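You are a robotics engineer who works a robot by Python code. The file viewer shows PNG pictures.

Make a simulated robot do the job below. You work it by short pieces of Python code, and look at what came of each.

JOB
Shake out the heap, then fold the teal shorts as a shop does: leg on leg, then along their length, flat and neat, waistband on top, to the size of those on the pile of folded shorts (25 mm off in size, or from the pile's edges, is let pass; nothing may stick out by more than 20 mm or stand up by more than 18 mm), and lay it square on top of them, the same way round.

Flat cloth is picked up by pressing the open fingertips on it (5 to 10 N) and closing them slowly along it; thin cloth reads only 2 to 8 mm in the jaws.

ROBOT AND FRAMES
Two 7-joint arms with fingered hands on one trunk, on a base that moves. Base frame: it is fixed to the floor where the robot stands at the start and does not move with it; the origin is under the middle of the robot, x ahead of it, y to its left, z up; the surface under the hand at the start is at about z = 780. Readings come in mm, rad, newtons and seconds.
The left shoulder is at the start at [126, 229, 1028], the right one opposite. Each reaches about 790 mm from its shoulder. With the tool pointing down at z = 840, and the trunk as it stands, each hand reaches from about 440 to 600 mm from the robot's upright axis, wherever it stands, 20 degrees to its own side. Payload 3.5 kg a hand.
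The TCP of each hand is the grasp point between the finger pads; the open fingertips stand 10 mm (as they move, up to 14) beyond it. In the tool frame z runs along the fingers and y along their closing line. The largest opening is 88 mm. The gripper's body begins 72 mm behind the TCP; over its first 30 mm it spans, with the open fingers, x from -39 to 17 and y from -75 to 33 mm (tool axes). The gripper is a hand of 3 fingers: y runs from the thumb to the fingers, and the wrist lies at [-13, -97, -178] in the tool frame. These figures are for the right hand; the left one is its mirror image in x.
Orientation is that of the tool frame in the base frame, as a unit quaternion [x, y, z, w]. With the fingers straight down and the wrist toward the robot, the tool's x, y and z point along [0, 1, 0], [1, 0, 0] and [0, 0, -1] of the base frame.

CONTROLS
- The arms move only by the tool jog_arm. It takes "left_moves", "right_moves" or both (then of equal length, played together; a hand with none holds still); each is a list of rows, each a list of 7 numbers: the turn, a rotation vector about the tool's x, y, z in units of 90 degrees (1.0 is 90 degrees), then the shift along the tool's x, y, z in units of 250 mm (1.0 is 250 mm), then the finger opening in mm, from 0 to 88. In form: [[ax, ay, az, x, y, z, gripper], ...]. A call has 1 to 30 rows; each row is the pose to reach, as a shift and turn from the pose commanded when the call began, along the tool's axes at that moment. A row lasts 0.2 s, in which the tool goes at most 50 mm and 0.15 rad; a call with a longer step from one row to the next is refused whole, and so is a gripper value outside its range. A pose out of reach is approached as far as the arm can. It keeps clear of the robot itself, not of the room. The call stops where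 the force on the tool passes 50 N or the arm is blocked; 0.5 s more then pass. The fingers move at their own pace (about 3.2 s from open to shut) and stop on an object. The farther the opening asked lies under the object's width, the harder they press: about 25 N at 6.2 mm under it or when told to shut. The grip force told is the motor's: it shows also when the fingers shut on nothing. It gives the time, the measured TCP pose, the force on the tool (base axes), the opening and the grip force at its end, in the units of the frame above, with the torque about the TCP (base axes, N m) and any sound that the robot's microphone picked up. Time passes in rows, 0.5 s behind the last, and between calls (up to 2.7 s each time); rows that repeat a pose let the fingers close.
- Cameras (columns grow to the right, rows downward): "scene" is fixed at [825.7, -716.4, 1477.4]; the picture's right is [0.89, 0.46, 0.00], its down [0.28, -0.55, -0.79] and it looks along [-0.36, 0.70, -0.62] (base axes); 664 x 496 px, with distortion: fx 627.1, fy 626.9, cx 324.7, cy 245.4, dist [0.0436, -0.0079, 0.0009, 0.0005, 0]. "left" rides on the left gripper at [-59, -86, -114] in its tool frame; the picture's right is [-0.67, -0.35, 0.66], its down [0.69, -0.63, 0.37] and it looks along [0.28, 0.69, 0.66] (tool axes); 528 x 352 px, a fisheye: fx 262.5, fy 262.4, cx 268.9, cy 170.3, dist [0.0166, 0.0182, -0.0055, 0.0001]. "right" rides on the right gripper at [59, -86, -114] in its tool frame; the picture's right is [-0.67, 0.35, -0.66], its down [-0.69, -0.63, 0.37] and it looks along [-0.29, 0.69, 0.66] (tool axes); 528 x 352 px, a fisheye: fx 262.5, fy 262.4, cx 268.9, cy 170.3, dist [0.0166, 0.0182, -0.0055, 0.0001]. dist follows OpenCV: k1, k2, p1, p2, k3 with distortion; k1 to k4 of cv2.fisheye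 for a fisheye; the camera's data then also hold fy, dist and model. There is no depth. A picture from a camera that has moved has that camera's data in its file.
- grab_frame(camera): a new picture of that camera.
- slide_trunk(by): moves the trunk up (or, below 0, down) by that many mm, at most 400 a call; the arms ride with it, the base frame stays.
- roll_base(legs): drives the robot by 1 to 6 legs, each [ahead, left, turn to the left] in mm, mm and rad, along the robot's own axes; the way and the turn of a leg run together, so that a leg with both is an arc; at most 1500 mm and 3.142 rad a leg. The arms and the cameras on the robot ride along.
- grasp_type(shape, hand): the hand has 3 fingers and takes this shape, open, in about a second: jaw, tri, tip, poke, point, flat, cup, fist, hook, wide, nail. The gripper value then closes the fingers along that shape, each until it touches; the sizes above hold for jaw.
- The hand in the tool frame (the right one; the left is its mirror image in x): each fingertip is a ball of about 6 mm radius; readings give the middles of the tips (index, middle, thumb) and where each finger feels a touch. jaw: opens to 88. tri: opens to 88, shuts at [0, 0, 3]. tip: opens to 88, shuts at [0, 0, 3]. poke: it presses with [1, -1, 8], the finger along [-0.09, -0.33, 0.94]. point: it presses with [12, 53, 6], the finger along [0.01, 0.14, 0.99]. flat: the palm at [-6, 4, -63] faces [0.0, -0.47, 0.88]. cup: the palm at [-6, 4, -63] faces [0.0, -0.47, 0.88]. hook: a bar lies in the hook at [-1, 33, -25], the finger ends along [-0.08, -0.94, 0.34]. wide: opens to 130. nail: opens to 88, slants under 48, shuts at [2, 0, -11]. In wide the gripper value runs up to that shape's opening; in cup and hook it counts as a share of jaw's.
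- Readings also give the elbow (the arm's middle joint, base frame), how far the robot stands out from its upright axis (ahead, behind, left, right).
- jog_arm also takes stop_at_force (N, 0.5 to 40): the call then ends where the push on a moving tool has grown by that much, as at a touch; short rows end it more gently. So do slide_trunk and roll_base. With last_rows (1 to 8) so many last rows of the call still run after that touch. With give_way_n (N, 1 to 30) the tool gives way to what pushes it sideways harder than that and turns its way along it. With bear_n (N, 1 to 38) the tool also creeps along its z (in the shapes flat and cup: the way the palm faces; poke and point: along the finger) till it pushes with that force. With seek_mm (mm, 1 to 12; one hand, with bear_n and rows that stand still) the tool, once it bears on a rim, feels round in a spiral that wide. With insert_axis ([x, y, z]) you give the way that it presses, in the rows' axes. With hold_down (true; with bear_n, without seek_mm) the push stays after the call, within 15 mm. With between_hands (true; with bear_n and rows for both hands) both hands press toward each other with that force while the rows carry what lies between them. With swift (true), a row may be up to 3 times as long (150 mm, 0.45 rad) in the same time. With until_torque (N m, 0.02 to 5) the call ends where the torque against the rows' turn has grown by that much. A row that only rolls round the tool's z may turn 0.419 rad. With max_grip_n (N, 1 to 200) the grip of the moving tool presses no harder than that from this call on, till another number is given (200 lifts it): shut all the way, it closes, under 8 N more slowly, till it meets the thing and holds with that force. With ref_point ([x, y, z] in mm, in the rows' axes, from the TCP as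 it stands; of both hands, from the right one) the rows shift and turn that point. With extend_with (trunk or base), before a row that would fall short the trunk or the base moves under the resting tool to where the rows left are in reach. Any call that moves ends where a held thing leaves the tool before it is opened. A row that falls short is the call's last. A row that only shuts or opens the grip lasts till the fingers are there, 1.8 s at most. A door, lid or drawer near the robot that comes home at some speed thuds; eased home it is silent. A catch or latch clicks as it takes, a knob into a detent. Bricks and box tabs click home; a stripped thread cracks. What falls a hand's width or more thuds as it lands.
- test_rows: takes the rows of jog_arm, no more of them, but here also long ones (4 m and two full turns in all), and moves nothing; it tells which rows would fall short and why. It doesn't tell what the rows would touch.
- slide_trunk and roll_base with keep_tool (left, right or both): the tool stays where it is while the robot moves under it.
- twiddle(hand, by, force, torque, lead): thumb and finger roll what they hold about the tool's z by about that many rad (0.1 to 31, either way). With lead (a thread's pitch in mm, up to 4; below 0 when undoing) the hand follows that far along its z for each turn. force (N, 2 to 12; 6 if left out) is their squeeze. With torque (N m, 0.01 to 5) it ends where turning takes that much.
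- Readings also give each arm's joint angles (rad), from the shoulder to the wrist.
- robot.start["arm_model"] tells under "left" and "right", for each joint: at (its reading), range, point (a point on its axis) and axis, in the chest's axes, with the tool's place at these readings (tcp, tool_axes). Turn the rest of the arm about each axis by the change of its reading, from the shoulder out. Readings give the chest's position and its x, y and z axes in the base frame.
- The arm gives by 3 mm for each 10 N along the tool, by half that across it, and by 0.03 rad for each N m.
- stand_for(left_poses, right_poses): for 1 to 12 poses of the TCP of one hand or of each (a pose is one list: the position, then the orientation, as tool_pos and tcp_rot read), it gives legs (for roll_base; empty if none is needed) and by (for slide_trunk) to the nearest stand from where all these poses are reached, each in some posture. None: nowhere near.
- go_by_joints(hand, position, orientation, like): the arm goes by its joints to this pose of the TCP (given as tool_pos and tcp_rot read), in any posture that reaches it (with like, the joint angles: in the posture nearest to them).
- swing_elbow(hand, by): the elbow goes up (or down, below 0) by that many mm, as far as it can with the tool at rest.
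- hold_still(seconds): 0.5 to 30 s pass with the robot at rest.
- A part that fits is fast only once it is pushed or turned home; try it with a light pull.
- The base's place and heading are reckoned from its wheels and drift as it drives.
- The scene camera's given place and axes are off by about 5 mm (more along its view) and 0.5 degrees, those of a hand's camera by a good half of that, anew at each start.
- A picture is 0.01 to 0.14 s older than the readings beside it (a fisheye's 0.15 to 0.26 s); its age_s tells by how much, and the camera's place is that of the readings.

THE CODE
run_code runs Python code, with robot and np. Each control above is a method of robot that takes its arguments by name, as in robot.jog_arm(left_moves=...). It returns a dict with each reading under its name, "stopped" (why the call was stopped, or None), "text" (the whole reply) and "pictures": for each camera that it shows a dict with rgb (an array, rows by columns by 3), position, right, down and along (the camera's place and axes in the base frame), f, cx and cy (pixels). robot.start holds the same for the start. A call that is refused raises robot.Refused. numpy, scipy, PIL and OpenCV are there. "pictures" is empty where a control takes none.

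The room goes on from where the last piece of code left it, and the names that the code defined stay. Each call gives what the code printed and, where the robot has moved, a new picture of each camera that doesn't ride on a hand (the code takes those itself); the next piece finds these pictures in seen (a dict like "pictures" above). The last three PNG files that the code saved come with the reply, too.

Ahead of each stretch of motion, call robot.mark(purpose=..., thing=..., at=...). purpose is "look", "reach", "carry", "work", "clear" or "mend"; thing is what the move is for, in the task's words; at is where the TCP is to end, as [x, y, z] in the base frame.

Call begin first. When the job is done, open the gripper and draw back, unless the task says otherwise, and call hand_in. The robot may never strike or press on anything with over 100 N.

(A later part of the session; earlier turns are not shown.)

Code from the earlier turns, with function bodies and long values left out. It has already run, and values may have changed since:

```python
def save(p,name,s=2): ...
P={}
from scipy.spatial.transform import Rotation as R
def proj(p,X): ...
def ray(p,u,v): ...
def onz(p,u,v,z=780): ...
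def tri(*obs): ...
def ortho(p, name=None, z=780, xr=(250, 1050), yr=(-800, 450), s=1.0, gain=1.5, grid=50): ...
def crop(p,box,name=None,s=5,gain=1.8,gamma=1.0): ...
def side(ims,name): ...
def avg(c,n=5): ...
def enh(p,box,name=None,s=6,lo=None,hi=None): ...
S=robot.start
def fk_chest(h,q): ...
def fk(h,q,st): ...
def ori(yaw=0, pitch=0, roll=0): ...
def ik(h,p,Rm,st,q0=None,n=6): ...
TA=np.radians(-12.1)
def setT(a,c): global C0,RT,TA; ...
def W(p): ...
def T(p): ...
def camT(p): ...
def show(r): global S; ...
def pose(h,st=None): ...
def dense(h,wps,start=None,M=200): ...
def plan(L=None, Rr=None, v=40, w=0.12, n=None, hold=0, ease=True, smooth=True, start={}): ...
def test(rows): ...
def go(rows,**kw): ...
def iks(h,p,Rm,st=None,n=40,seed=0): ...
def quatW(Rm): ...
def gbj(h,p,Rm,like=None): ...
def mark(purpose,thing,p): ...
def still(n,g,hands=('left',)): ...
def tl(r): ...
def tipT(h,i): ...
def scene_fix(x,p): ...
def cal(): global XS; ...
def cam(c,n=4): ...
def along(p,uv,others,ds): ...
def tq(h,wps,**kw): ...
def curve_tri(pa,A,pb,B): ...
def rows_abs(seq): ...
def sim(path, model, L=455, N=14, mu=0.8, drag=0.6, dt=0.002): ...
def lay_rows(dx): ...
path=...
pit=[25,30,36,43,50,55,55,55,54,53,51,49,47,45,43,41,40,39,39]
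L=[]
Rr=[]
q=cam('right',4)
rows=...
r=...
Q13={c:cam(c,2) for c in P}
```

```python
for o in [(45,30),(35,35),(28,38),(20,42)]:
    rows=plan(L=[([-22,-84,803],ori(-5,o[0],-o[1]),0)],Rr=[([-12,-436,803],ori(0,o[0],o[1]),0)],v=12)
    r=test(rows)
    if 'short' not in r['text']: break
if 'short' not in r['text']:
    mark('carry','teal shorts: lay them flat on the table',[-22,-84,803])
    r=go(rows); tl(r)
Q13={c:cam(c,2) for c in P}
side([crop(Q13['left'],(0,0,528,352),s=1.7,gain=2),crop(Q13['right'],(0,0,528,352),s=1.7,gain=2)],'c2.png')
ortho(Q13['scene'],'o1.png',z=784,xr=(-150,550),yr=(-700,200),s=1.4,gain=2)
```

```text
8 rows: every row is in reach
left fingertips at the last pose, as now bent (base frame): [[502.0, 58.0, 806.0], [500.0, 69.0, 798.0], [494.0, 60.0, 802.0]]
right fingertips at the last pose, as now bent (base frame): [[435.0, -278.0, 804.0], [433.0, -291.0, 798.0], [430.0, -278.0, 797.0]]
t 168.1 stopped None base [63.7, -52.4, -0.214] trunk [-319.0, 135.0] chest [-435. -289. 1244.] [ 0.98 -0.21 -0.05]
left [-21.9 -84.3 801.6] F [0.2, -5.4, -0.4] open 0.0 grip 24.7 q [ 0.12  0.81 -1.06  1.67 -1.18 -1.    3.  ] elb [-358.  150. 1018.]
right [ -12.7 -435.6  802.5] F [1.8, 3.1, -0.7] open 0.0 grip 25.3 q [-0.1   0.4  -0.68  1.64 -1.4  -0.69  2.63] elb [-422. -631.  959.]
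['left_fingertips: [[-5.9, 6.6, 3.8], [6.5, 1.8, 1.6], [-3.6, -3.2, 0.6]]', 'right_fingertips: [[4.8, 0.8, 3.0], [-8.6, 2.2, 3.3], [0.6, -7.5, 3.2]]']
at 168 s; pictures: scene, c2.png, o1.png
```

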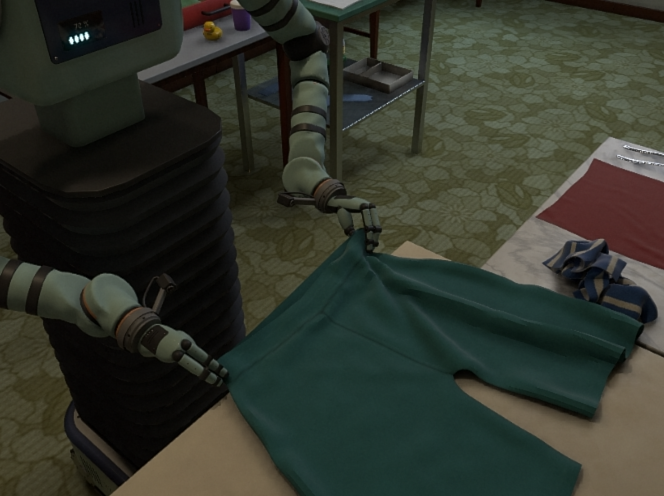

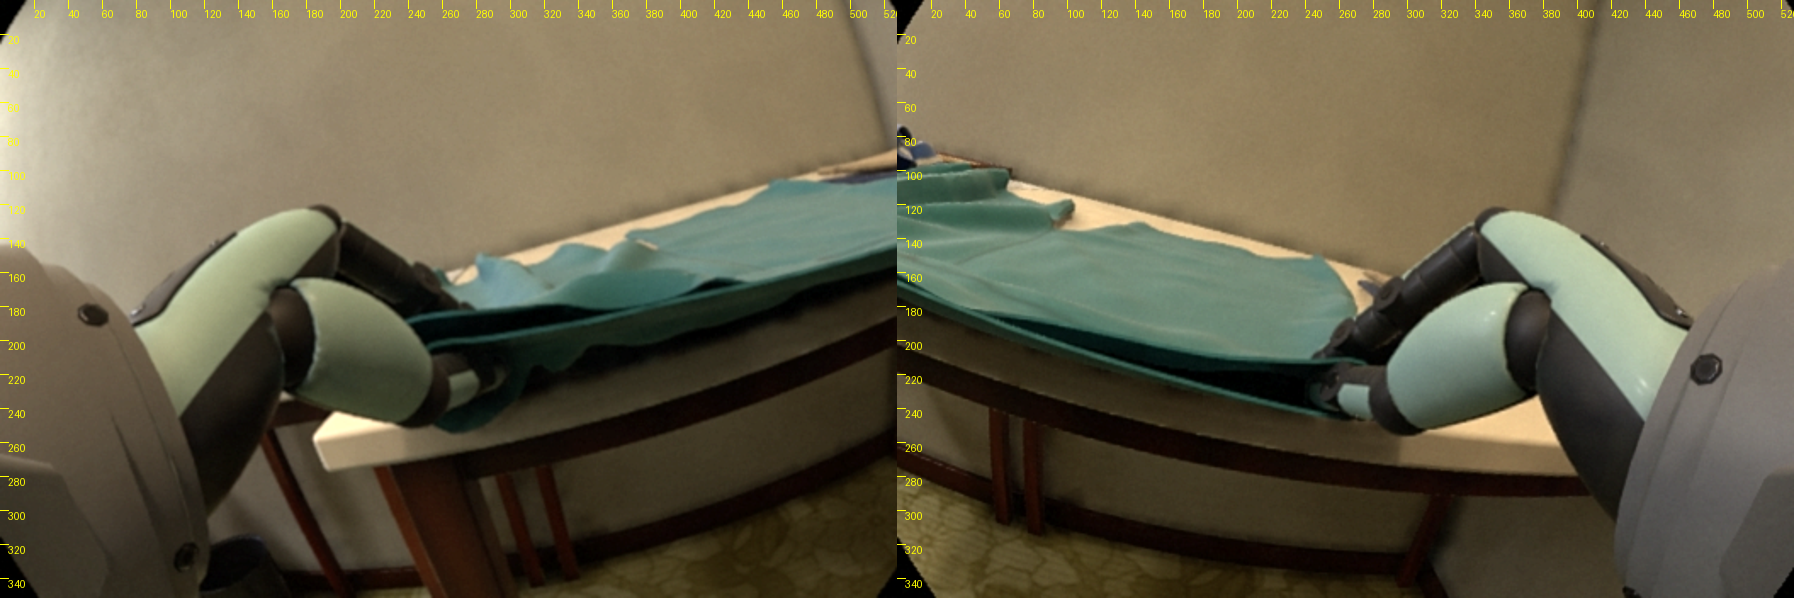

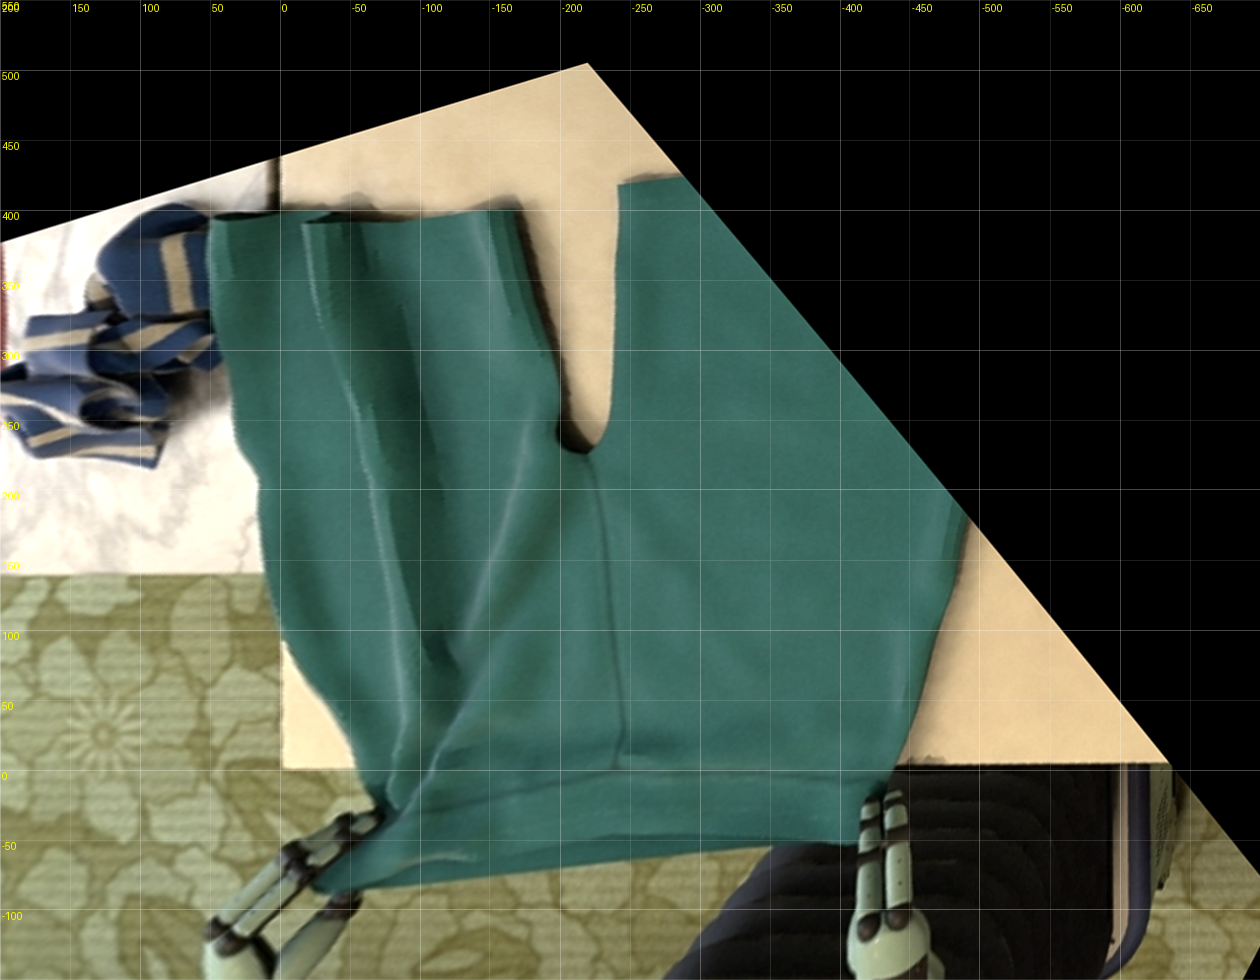

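```python
pr,Rr_=pose('right'); pl,Rl=pose('left')
z=Rr_[:,2]
for back in ([-42,-18,8],[-35,-22,15],[-28,-22,24]):
    p1=pr+back
    rows=plan(Rr=[(pr+[-3,0,-3],Rr_,16),(p1,ori(5,40,30),18),(p1+[5,-25,70],ori(15,28,20),35),([90,-480,990],ori(35,8,0),55)],v=14,w=0.07)
    rows['right_moves']=[[0,0,0,0,0,0,12],[0,0,0,0,0,0,14]]+[m[:6]+[max(m[6],16)] for m in rows['right_moves']]
    r=test(rows)
    if 'short' not in r['text']: break
if 'short' not in r['text']:
    mark('clear','right waistband corner of the teal shorts',[90,-480,990])
    r=go(rows); tl(r)
Q14={c:cam(c,3) for c in P}
ortho(Q14['right'],'o2.png',z=784,xr=(-150,550),yr=(-700,200),s=1.4,gain=2)
ortho(Q14['scene'],'o1.png',z=784,xr=(-150,550),yr=(-700,200),s=1.4,gain=2)
```

```text
26 rows: every row is in reach
right fingertips at the last pose, as now bent (base frame): [[521.0, -343.0, 988.0], [528.0, -355.0, 988.0], [516.0, -349.0, 987.0]]
t 174.4 stopped None base [63.6, -52.4, -0.214] trunk [-319.0, 135.0] chest [-434. -289. 1243.] [ 0.98 -0.21 -0.05]
left [-21.8 -83.4 802.3] F [0.8, -2.4, 0.3] open 0.0 grip 24.5 q [ 0.12  0.81 -1.06  1.68 -1.17 -1.    3.  ] elb [-360.  152. 1018.]
right [  90.1 -481.2  991.2] F [2.3, -1.0, 1.6] open 55.4 grip 0.2 q [ 1.38  1.25 -1.61  1.91  1.1  -0.51  0.88] elb [-180. -754. 1275.]
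['left_fingertips: [[-5.9, 6.6, 3.8], [6.5, 1.8, 1.6], [-3.6, -3.2, 0.6]]', 'right_fingertips: [[4.7, 32.9, 4.1], [-10.1, 32.8, 2.6], [0.2, -33.9, 2.7]]']
at 175 s; pictures: scene, o2.png, o1.png
```

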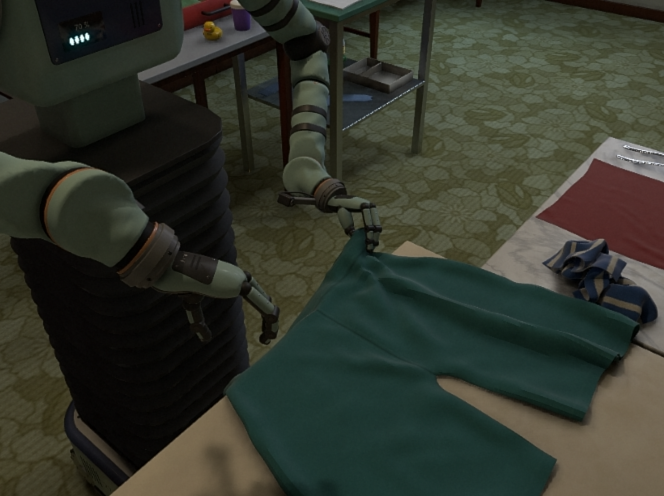

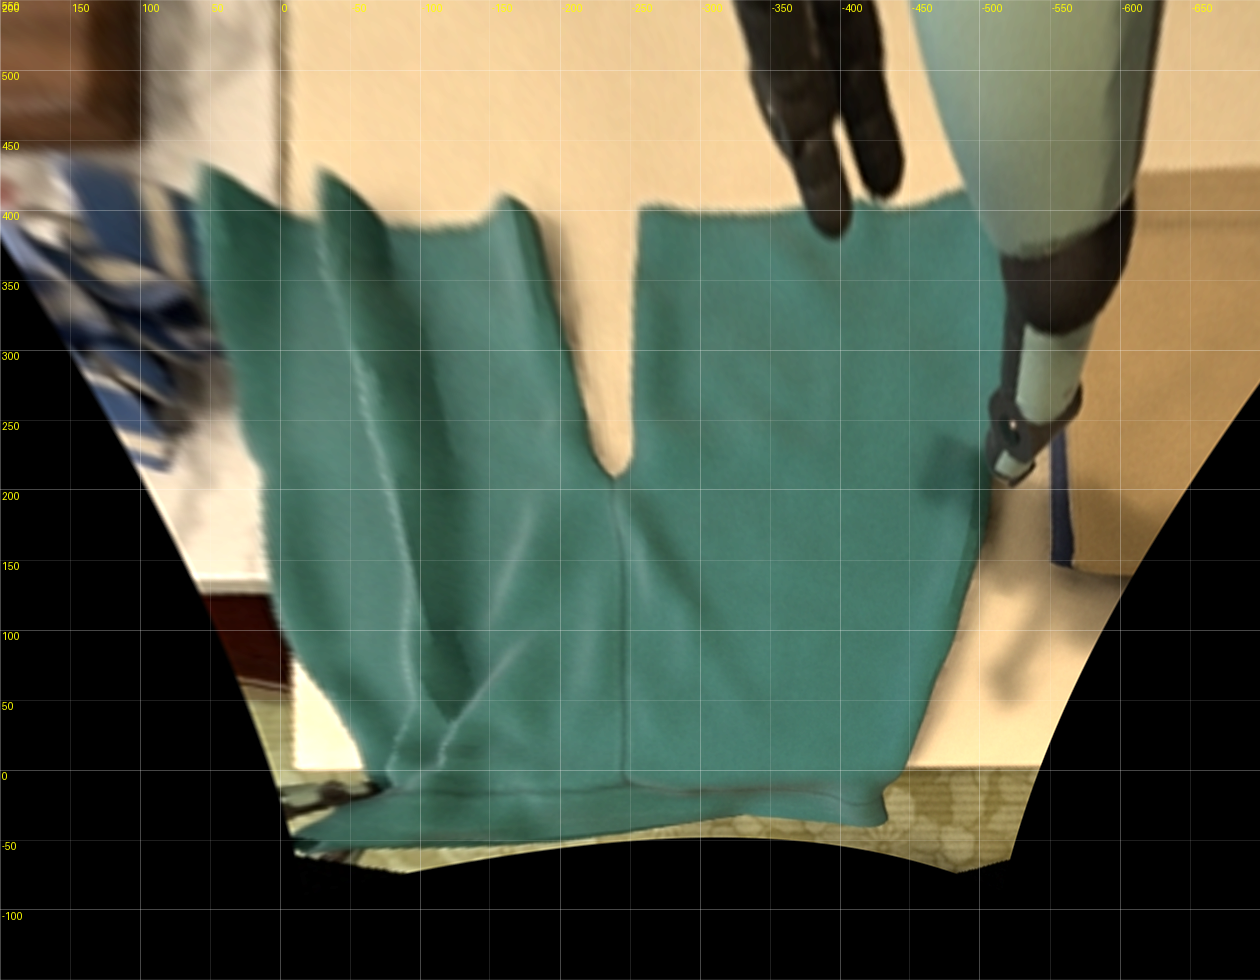

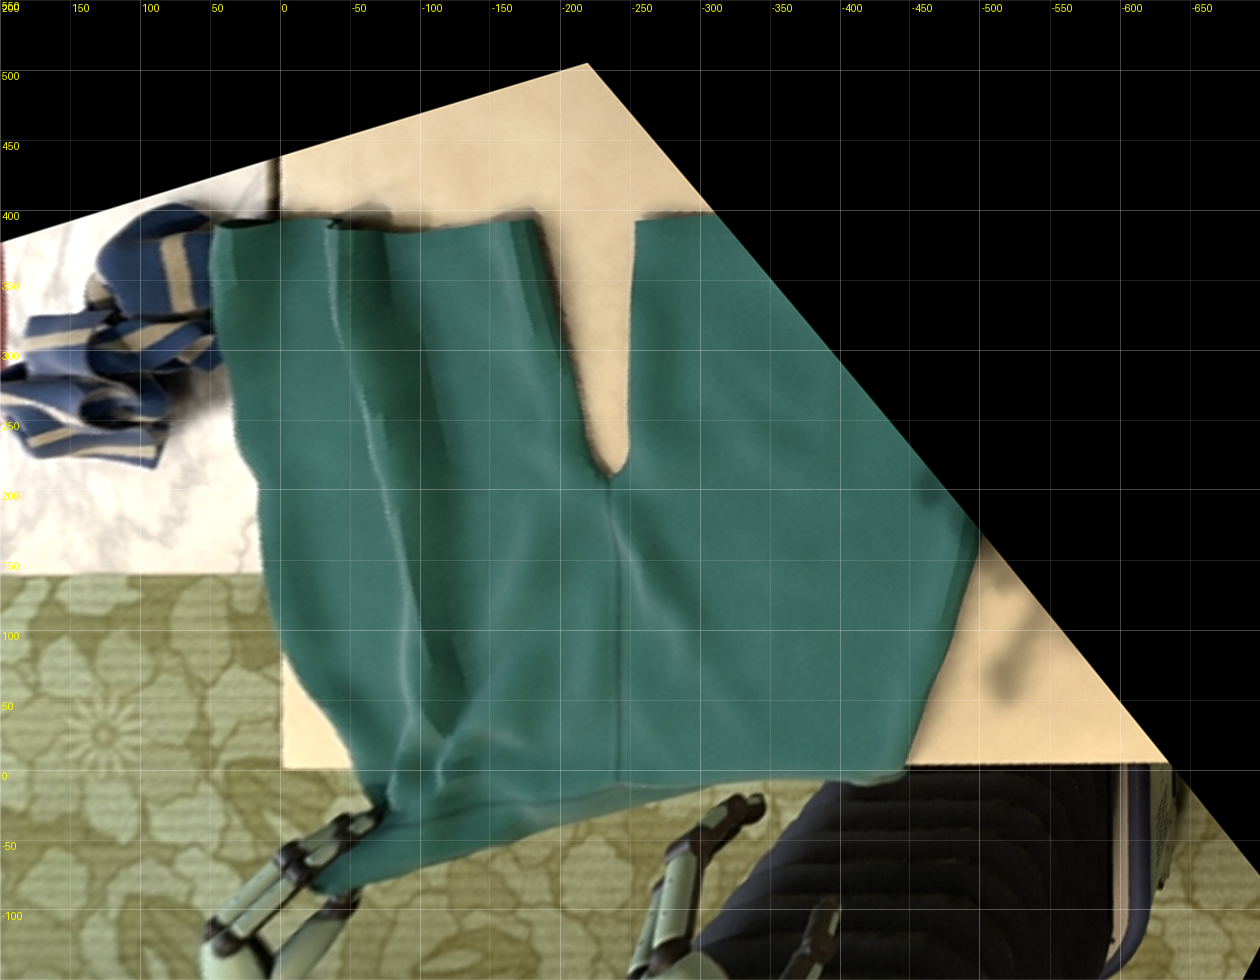

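```python
def baseT(st=None):
    st=st or S; b=st['robot x, y, heading']; return T([b[0],b[1],0])[:2], b[2]-TA
def leg_to(x,y,thdeg):
    p,th=baseT(); dth=np.radians(thdeg)-th; d=np.array([x,y])-p
    a=th+dth/2; k=np.sinc(dth/2/np.pi)
    return [float((np.cos(a)*d[0]+np.sin(a)*d[1])/k),float((-np.sin(a)*d[0]+np.cos(a)*d[1])/k),float(dth)]
print(baseT())
rows=plan(L=[([-15,-97,825],ori(-72,12,0),0)],Rr=[([170,-400,990],ori(18,8,0),50)],w=0.09)
r=test(rows)
if 'short' not in r['text']:
    mark('reach','left hem corner of the teal shorts',[385,-10,900])
    r=go(rows); tl(r)
    r=robot.slide_trunk(by=-190,keep_tool='both'); show(r)
```

```text
(array([-420.38678774, -287.91746854]), np.float64(-0.002815160508686132))
19 rows: left hand would fall short: row 12, 13, 14, 15, 16, 17, 18, 19 (row 12: joint 7 at its end (1 is at the shoulder); short by 2.0 mm and 0.105 rad; another posture of the arm reaches the last pose; with extend_with the robot looks for a place from which the rows are in reach)
left fingertips at the last pose, as now bent (base frame): [[495.0, 42.0, 822.0], [507.0, 49.0, 823.0], [496.0, 52.0, 823.0]]
right fingertips at the last pose, as now bent (base frame): [[650.0, -277.0, 990.0], [651.0, -292.0, 991.0], [584.0, -289.0, 982.0]]
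at 175 s; pictures: scene
```

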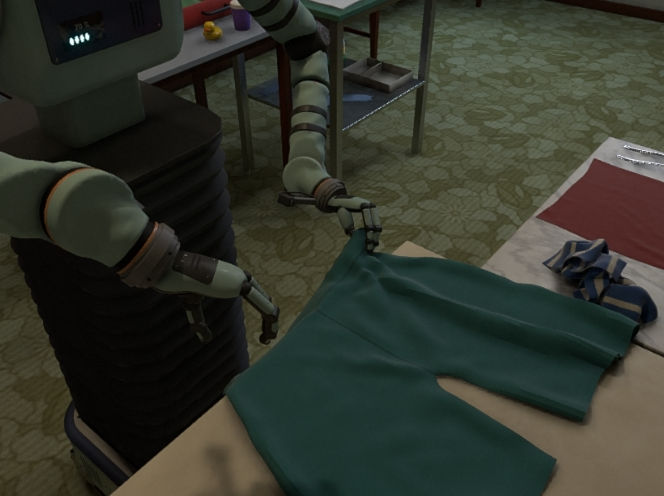

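```python
for mid in [(-25,15,-5),(-15,10,0),(-10,20,0)]:
    rows=plan(L=[([-17,-90,820],ori(*mid),0),([-15,-97,825],ori(-72,12,0),0)],Rr=[([130,-440,990],ori(27,8,0),52),([170,-400,990],ori(18,8,0),50)],w=0.1)
    r=test(rows)
    if 'short' not in r['text']: break
if 'short' not in r['text']:
    mark('reach','left hem corner of the teal shorts',[385,-10,900])
    r=go(rows); tl(r)
    r=robot.slide_trunk(by=-190,keep_tool='both'); show(r)
```

```text
19 rows: every row is in reach
left fingertips at the last pose, as now bent (base frame): [[495.0, 42.0, 822.0], [507.0, 49.0, 823.0], [496.0, 52.0, 823.0]]
right fingertips at the last pose, as now bent (base frame): [[650.0, -277.0, 990.0], [651.0, -292.0, 991.0], [584.0, -289.0, 982.0]]
t 179.0 stopped None base [63.7, -52.4, -0.214] trunk [-319.0, 135.0] chest [-433. -288. 1245.] [ 0.98 -0.21 -0.05]
left [-14.6 -96.4 825.1] F [-1.4, 0.7, -1.2] open 0.0 grip 25.0 q [ 0.9   1.12 -1.55  1.67 -0.67  0.34  1.46] elb [-207.  182. 1167.]
right [ 170.4 -399.9  989.8] F [-0.1, -0.8, -0.7] open 51.5 grip 0.0 q [ 1.38  0.86 -1.49  1.6   1.03 -0.89  1.35] elb [-110. -668. 1240.]
['left_fingertips: [[-5.9, 6.6, 3.7], [6.7, -0.8, 2.1], [-3.6, -3.2, 0.6]]', 'right_fingertips: [[5.3, 31.0, 3.8], [-10.4, 31.8, 3.3], [-0.1, -31.3, 2.9]]']
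t 182.7 stopped None base [63.7, -52.4, -0.214] trunk [-129.0, 325.0] chest [-363. -288. 1042.] [ 0.94 -0.2  -0.28]
left [-14.4 -96.6 826.2] F [-1.6, 0.7, -1.3] open 0.0 grip 25.1 q [ 1.84  1.73 -1.95  2.35 -0.99  0.35  2.12] elb [-212.  222. 1123.]
right [ 170.2 -399.5  990.9] F [1.4, -1.8, 0.3] open 51.5 grip 0.0 q [ 1.98  1.2  -1.34  1.94  1.6  -1.3   1.38] elb [ -80. -703. 1144.]
at 183 s; pictures: scene
```

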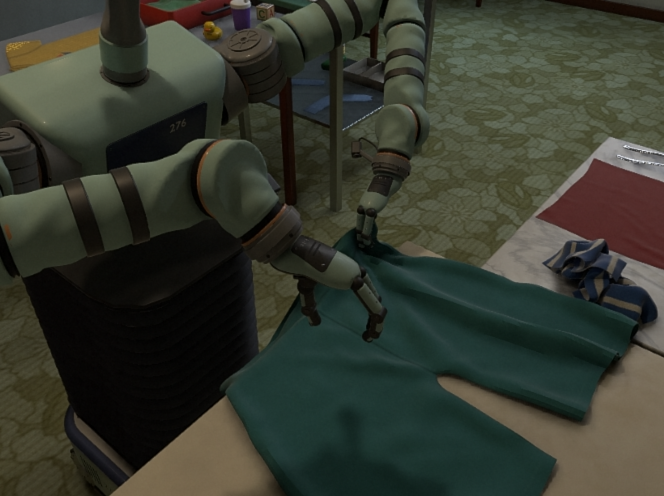

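```python
def virt(stand,w):
    p,th=baseT(); Rc=R.from_euler('z',th).as_matrix(); Rs=R.from_euler('z',np.radians(stand[2])).as_matrix()
    M=Rc@Rs.T
    return (M@(np.array(w[0],float)-[stand[0],stand[1],0])+[p[0],p[1],0], M@w[1], w[2] if len(w)>2 else None)
def txt(rows): return [l for l in robot.test_rows(**rows)['text'].split('\n') if 'fingertips' not in l]
pl,Rl=pose('left')
for st,st2 in [((-385,-120,15),(-385,-420,15)),((-375,-130,10),(-375,-430,10)),((-385,-150,18),(-385,-440,18))]:
    L=[virt(st,(pl,Rl)),virt(st,(pl,Rl)),virt(st,([-15,-120,900],ori(-90,0,0))),virt(st2,([-20,-415,810],ori(-140,-5,0)))]
    Rr=[virt(st,([370,-20,880],ori(30,0,0))),virt(st,([385,-5,792],ori(30,0,0))),virt(st,([385,-70,980],ori(60,10,0))),virt(st2,([400,-500,810],ori(100,0,-30)))]
    print(st,txt(plan(L=L,Rr=Rr,n=28,ease=False)))
```

```text
(-385, -120, 15) ['every row is in reach']
(-375, -130, 10) ['right hand would fall short: row 10, 11, 12 (row 10: the arm is stretched; short by 11.0 mm and 0.0 rad; another posture of the arm reaches the last pose; with extend_with the robot looks for a place from which the rows are in reach)']
(-385, -150, 18) ['every row is in reach']
at 183 s; pictures: scene
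```

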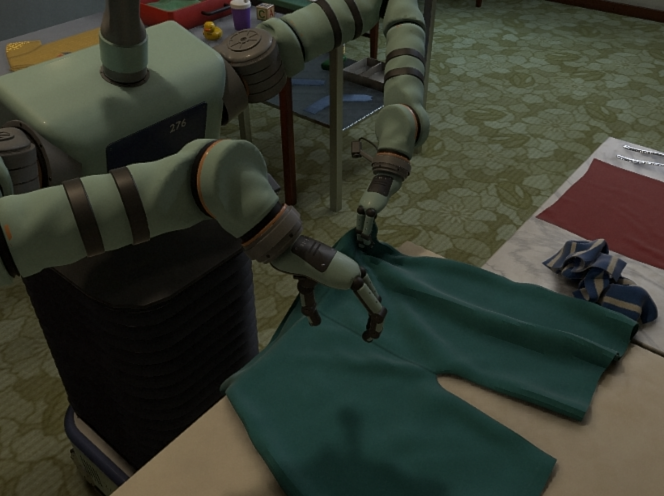

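```python
r=robot.roll_base(legs=[leg_to(-382,-135,18)],keep_tool='left'); show(r); tl(r); print(baseT())
rows=plan(Rr=[([345,-35,885],ori(28,0,0),50)],v=30)
r=test(rows)
if 'short' not in r['text']:
    r=go(rows)
Q15={c:cam(c,4) for c in P}
crop(Q15['right'],(0,0,528,352),'r.png',s=2.5,gain=2)
ortho(Q15['right'],'o2.png',z=784,xr=(200,550),yr=(-300,150),s=2.5,gain=2)
ortho(Q15['scene'],'o1.png',z=784,xr=(-150,550),yr=(-700,200),s=1.4,gain=2)
```

```text
t 186.7 stopped None base [132.8, 90.4, 0.116] trunk [-130.0, 325.0] chest [-331. -114. 1044.] [ 0.95  0.11 -0.28]
left [-16.6 -89.8 825.8] F [-1.8, 0.9, -0.7] open 0.0 grip 25.3 q [ 2.42  0.56 -2.24  2.18 -0.78 -0.35  2.87] elb [-102.  198. 1216.]
right [211.  -49.2 989.9] F [1.2, -0.9, 0.2] open 51.5 grip 0.0 q [ 1.97  1.2  -1.35  1.94  1.6  -1.29  1.38] elb [  69. -415. 1145.]
['left_fingertips: [[-5.9, 6.6, 3.7], [6.7, -0.8, 2.1], [-3.6, -3.2, 0.6]]', 'right_fingertips: [[5.3, 31.0, 3.8], [-10.4, 31.8, 3.3], [-0.1, -31.3, 2.9]]']
(array([-382.65771854, -133.78441778]), np.float64(0.3271848394913139))
8 rows: every row is in reach
right fingertips at the last pose, as now bent (base frame): [[894.0, 50.0, 881.0], [899.0, 36.0, 882.0], [834.0, 28.0, 882.0]]
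t 189.3 stopped None base [132.8, 90.3, 0.116] trunk [-130.0, 325.0] chest [-330. -113. 1044.] [ 0.95  0.11 -0.28]
left [-16.2 -89.4 825.6] F [-1.9, 0.2, -0.4] open 0.0 grip 24.5 q [ 2.43  0.56 -2.25  2.18 -0.78 -0.35  2.87] elb [-102.  198. 1216.]
right [345.1 -33.4 884.9] F [0.3, -0.9, -0.2] open 51.5 grip 0.0 q [ 1.79  0.86 -1.38  1.23  1.6  -1.17  1.04] elb [ 100. -330. 1078.]
at 189 s; pictures: scene, r.png, o2.png, o1.png
```

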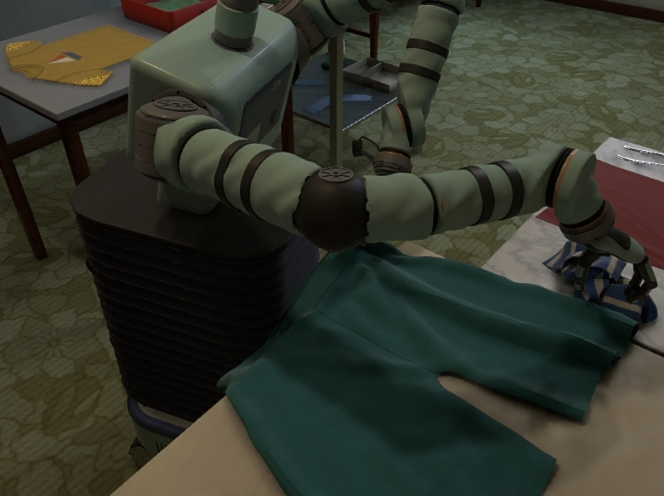

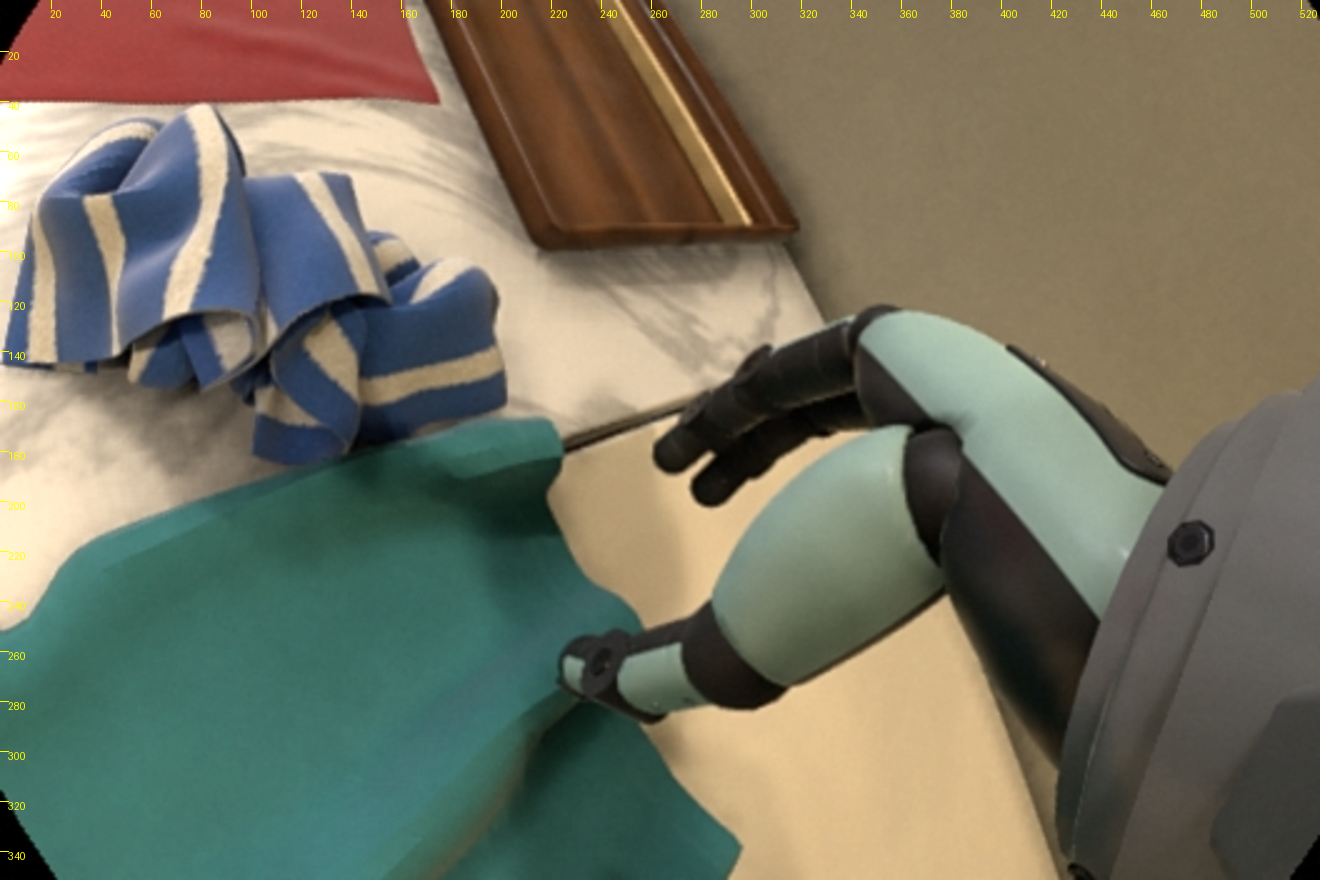

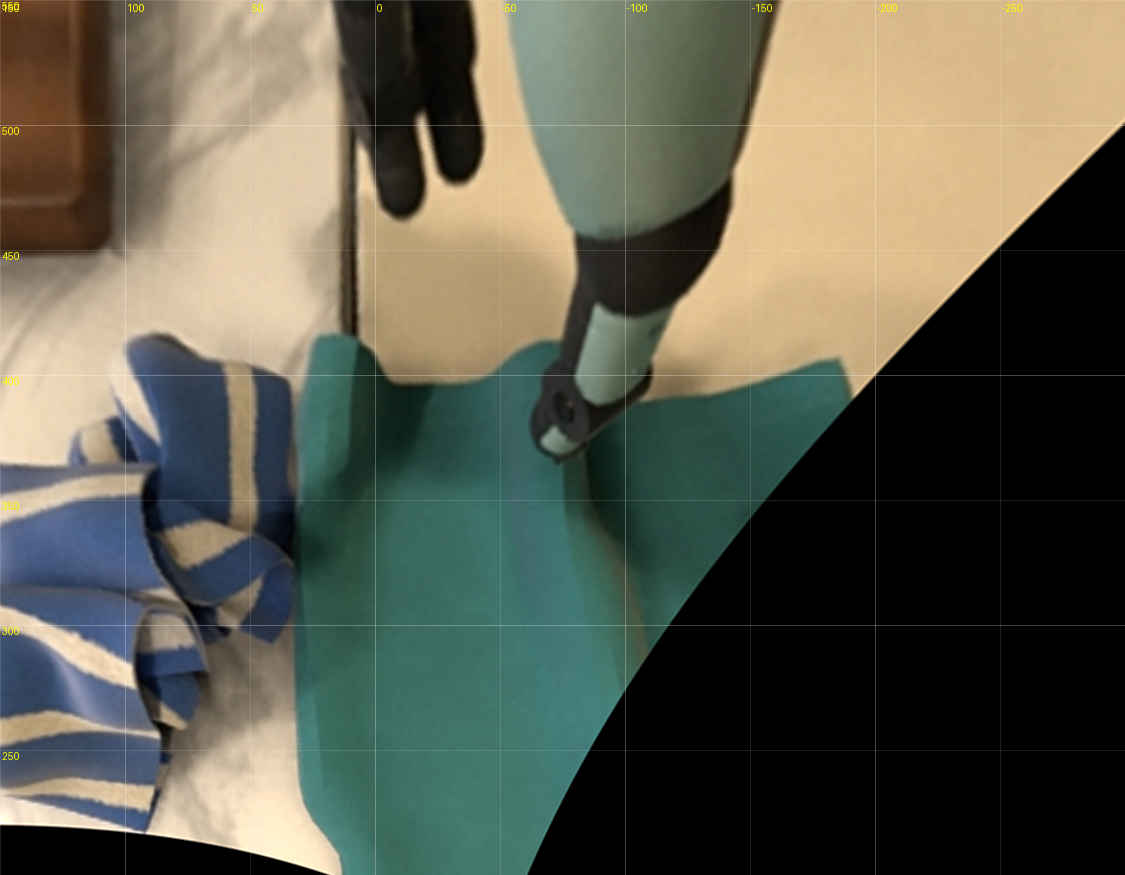

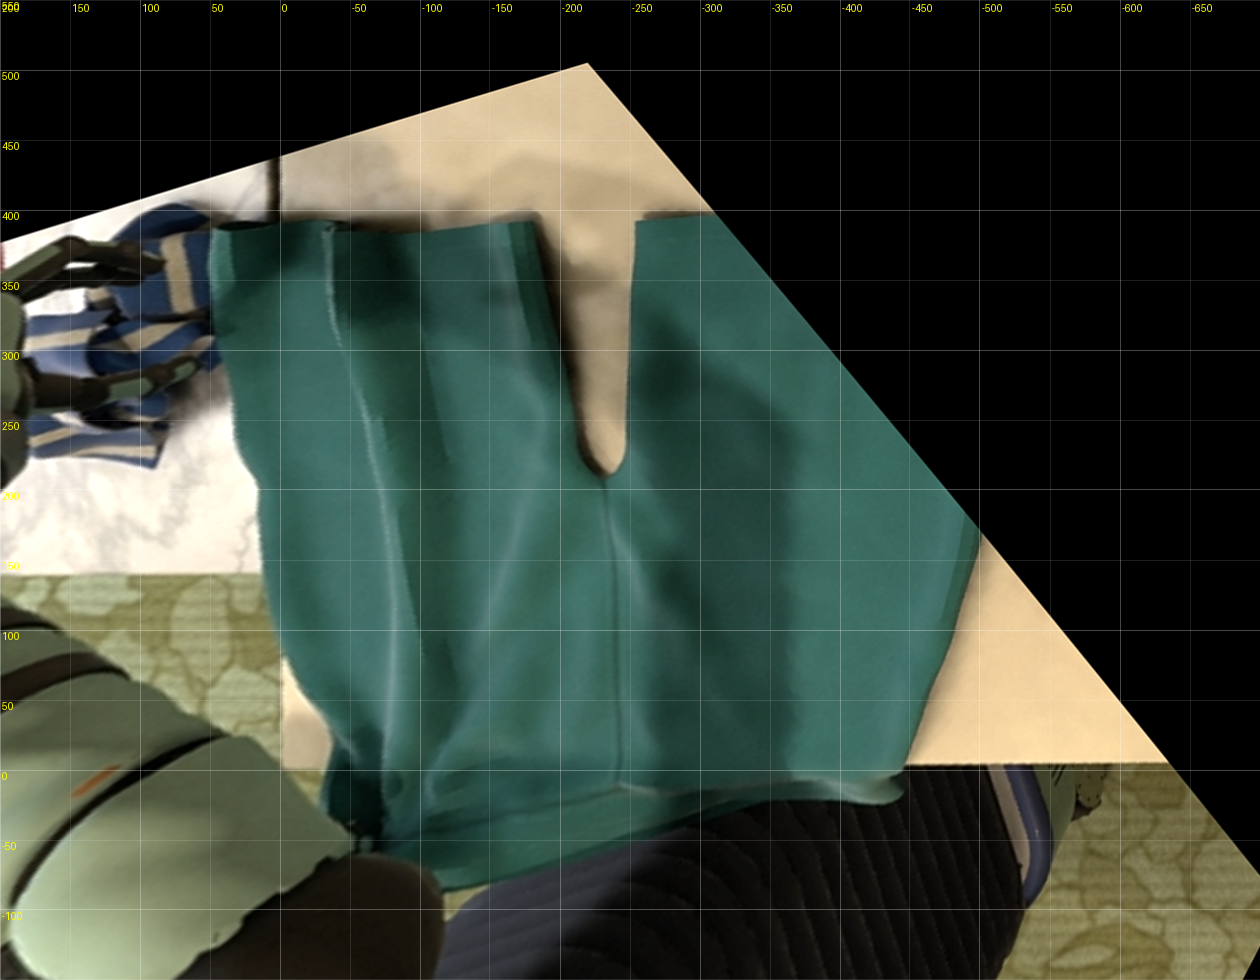

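```python
Rg=ori(28,0,0)
rows=plan(Rr=[([384,3,835],Rg,50),([386,5,797],Rg,50)],v=25)
r=test(rows)
mark('reach','left hem corner of the teal shorts',[386,5,790])
r=go(rows)
r=go(still(6,50,('right',)),bear_n=6); tl(r)
q=cam('right',2); crop(q,(100,80,400,330),'r.png',s=3.5,gain=2)
crop(cam('scene',2),(560,270,664,380),'s.png',s=7,gain=2.2)
```

```text
7 rows: every row is in reach
right fingertips at the last pose, as now bent (base frame): [[942.0, 78.0, 793.0], [947.0, 64.0, 794.0], [883.0, 56.0, 794.0]]
t 191.2 stopped None base [132.8, 90.3, 0.116] trunk [-130.0, 325.0] chest [-330. -113. 1044.] [ 0.95  0.11 -0.28]
left [-16.4 -89.2 825.8] F [-1.6, -0.4, -1.2] open 0.0 grip 24.4 q [ 2.43  0.56 -2.25  2.18 -0.78 -0.35  2.87] elb [-103.  197. 1216.]
right [387.1   6.1 797. ] F [2.1, -1.9, -0.5] open 51.5 grip 0.0 q [ 1.69  0.52 -1.34  0.69  1.55 -0.98  0.74] elb [  91. -243. 1017.]
t 192.5 stopped None base [132.8, 90.3, 0.116] trunk [-130.0, 325.0] chest [-331. -113. 1044.] [ 0.95  0.11 -0.28]
left [-16.8 -89.1 825.5] F [-1.6, 0.1, -2.3] open 0.0 grip 25.6 q [ 2.42  0.56 -2.24  2.18 -0.78 -0.35  2.87] elb [-102.  198. 1215.]
right [386.3   5.8 791.1] F [1.1, -0.3, 6.7] open 50.8 grip 0.0 q [ 1.68  0.51 -1.34  0.66  1.55 -0.97  0.73] elb [  90. -240. 1013.]
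['left_fingertips: [[-5.9, 6.6, 3.7], [6.7, -0.8, 2.1], [-3.6, -3.2, 0.6]]', 'right_fingertips: [[5.3, 31.0, 3.8], [-10.4, 31.8, 3.3], [0.0, -32.9, 2.1]]']
at 193 s; pictures: scene, r.png, s.png
```

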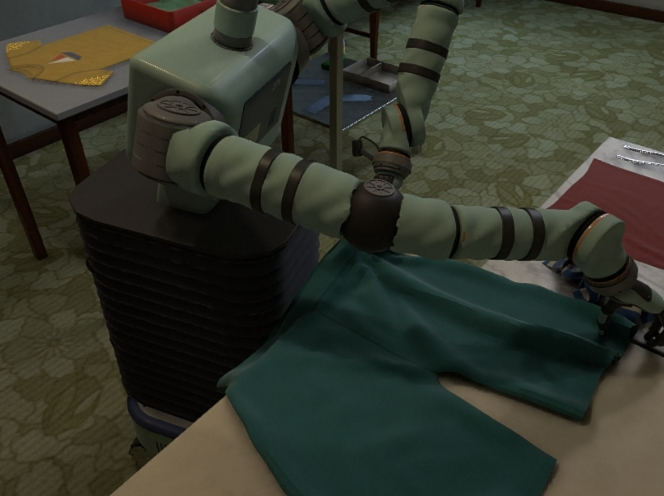

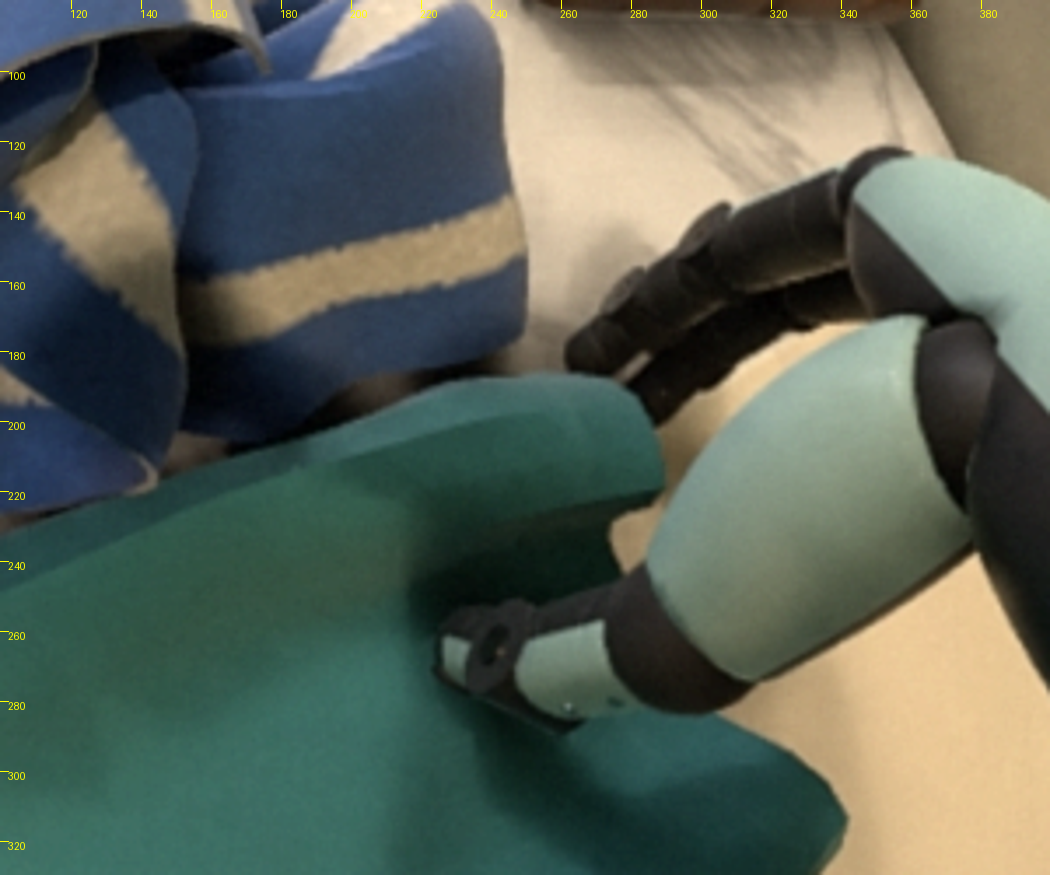

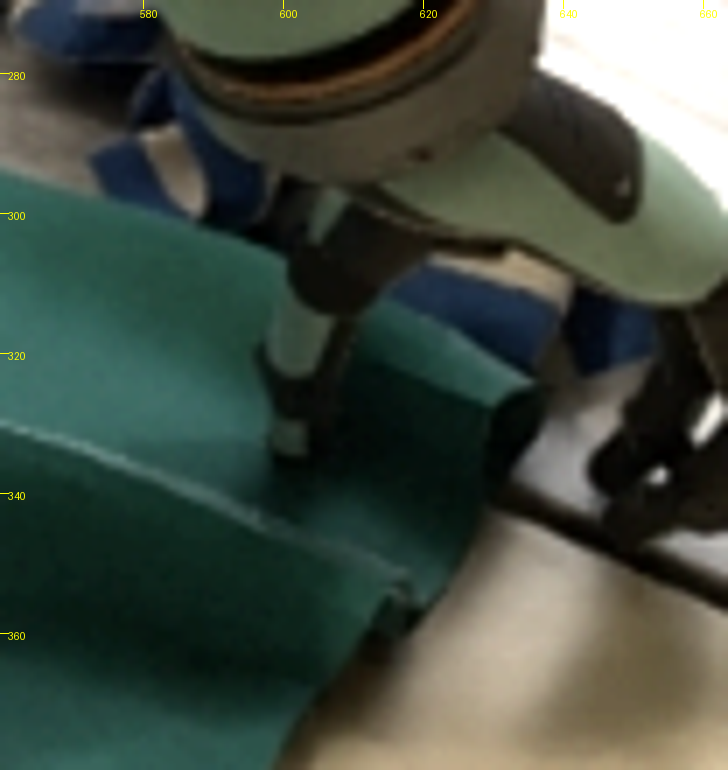

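```python
gs=list(np.linspace(45,0,10))+[0,0]
r=go(still(len(gs),gs,('right',)),bear_n=6); tl(r)
q=cam('right',2); crop(q,(100,80,400,330),'r.png',s=3.5,gain=2)
crop(cam('scene',2),(560,270,664,380),'s.png',s=7,gain=2.6)
```

```text
t 197.6 stopped None base [132.8, 90.2, 0.116] trunk [-130.0, 325.0] chest [-331. -114. 1044.] [ 0.95  0.11 -0.28]
left [-16.8 -89.6 825.9] F [-2.3, -0.3, -2.0] open 0.0 grip 24.9 q [ 2.42  0.56 -2.24  2.18 -0.78 -0.35  2.87] elb [-102.  198. 1216.]
right [387.5   5.6 790.4] F [0.2, -2.0, 8.1] open 5.8 grip 24.9 q [ 1.68  0.51 -1.34  0.66  1.54 -0.96  0.73] elb [  90. -240. 1012.]
['left_fingertips: [[-5.9, 6.6, 3.7], [6.7, -0.8, 2.1], [-3.6, -3.2, 0.6]]', 'right_fingertips: [[6.0, 7.5, 2.7], [-9.5, 7.0, 2.9], [2.1, -3.1, 1.0]]']
at 198 s; pictures: scene, r.png, s.png
```

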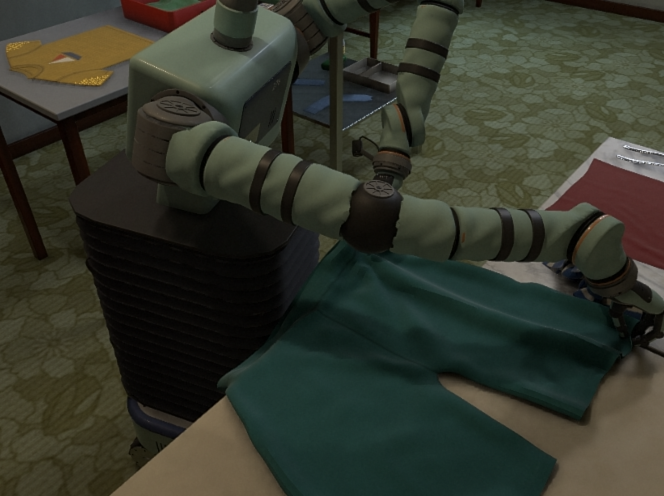

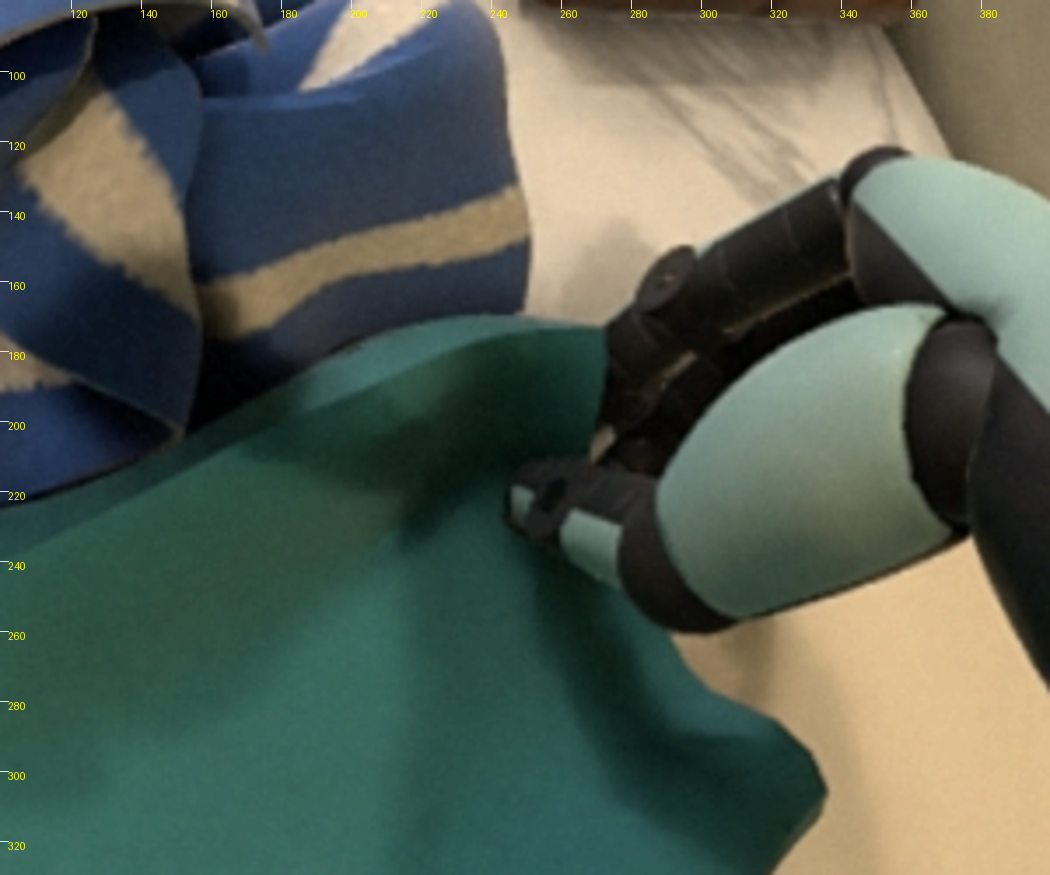

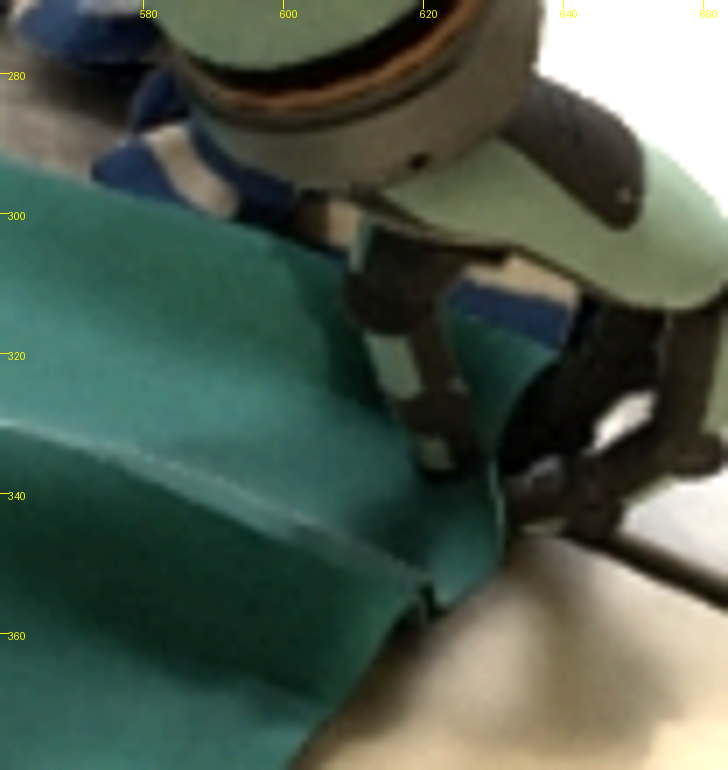

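```python
L1=([-14,-102,882],ori(-100,5,0),0); R1=([384,-58,972],ori(60,12,-8),0)
st2=(-382,-404,18.7)
L=[([-15,-93,850],ori(-80,10,0),0),L1]; Rr=[([385,-6,870],ori(38,5,0),0),R1]
print(txt(plan(L=L+[virt(st2,([-20,-402,800],ori(-145,-5,0)))],Rr=Rr+[virt(st2,([392,-478,805],ori(105,10,-30)))],n=28)))
rows=plan(L=L,Rr=Rr,v=22,w=0.08); r=test(rows)
if 'short' not in r['text']:
    mark('work','teal shorts: fold leg on leg',[392,-478,805])
    r=go(rows); tl(r)
    Q16={c:cam(c,1) for c in P}
    side([crop(Q16['left'],(0,0,528,352),s=1.7,gain=2),crop(Q16['right'],(0,0,528,352),s=1.7,gain=2)],'c2.png')
    crop(Q16['scene'],(200,100,664,496),'s.png',s=2.4,gain=2.5)
```

```text
['every row is in reach']
12 rows: every row is in reach
left fingertips at the last pose, as now bent (base frame): [[492.0, 41.0, 878.0], [507.0, 43.0, 879.0], [497.0, 49.0, 880.0]]
right fingertips at the last pose, as now bent (base frame): [[899.0, 15.0, 967.0], [910.0, 3.0, 970.0], [894.0, 3.0, 969.0]]
t 201.2 stopped None base [132.8, 90.3, 0.116] trunk [-130.0, 325.0] chest [-330. -114. 1044.] [ 0.95  0.11 -0.28]
left [ -14.  -101.5  881.3] F [-1.8, -0.3, -2.4] open 0.0 grip 24.3 q [ 2.12  0.69 -1.67  1.93 -0.96  0.7   2.12] elb [ -93.  255. 1150.]
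right [383.4 -57.9 969.7] F [0.1, -1.4, 0.6] open 3.2 grip 24.9 q [ 1.71  0.93 -1.04  1.08  1.88 -1.08  0.01] elb [  98. -358. 1072.]
['left_fingertips: [[-5.9, 6.6, 3.7], [7.5, -1.0, 0.3], [-4.5, -2.1, 0.8]]', 'right_fingertips: [[4.6, 9.0, 3.5], [-9.0, 5.7, 1.6], [1.7, -3.5, 1.7]]']
at 201 s; pictures: scene, c2.png, s.png
```

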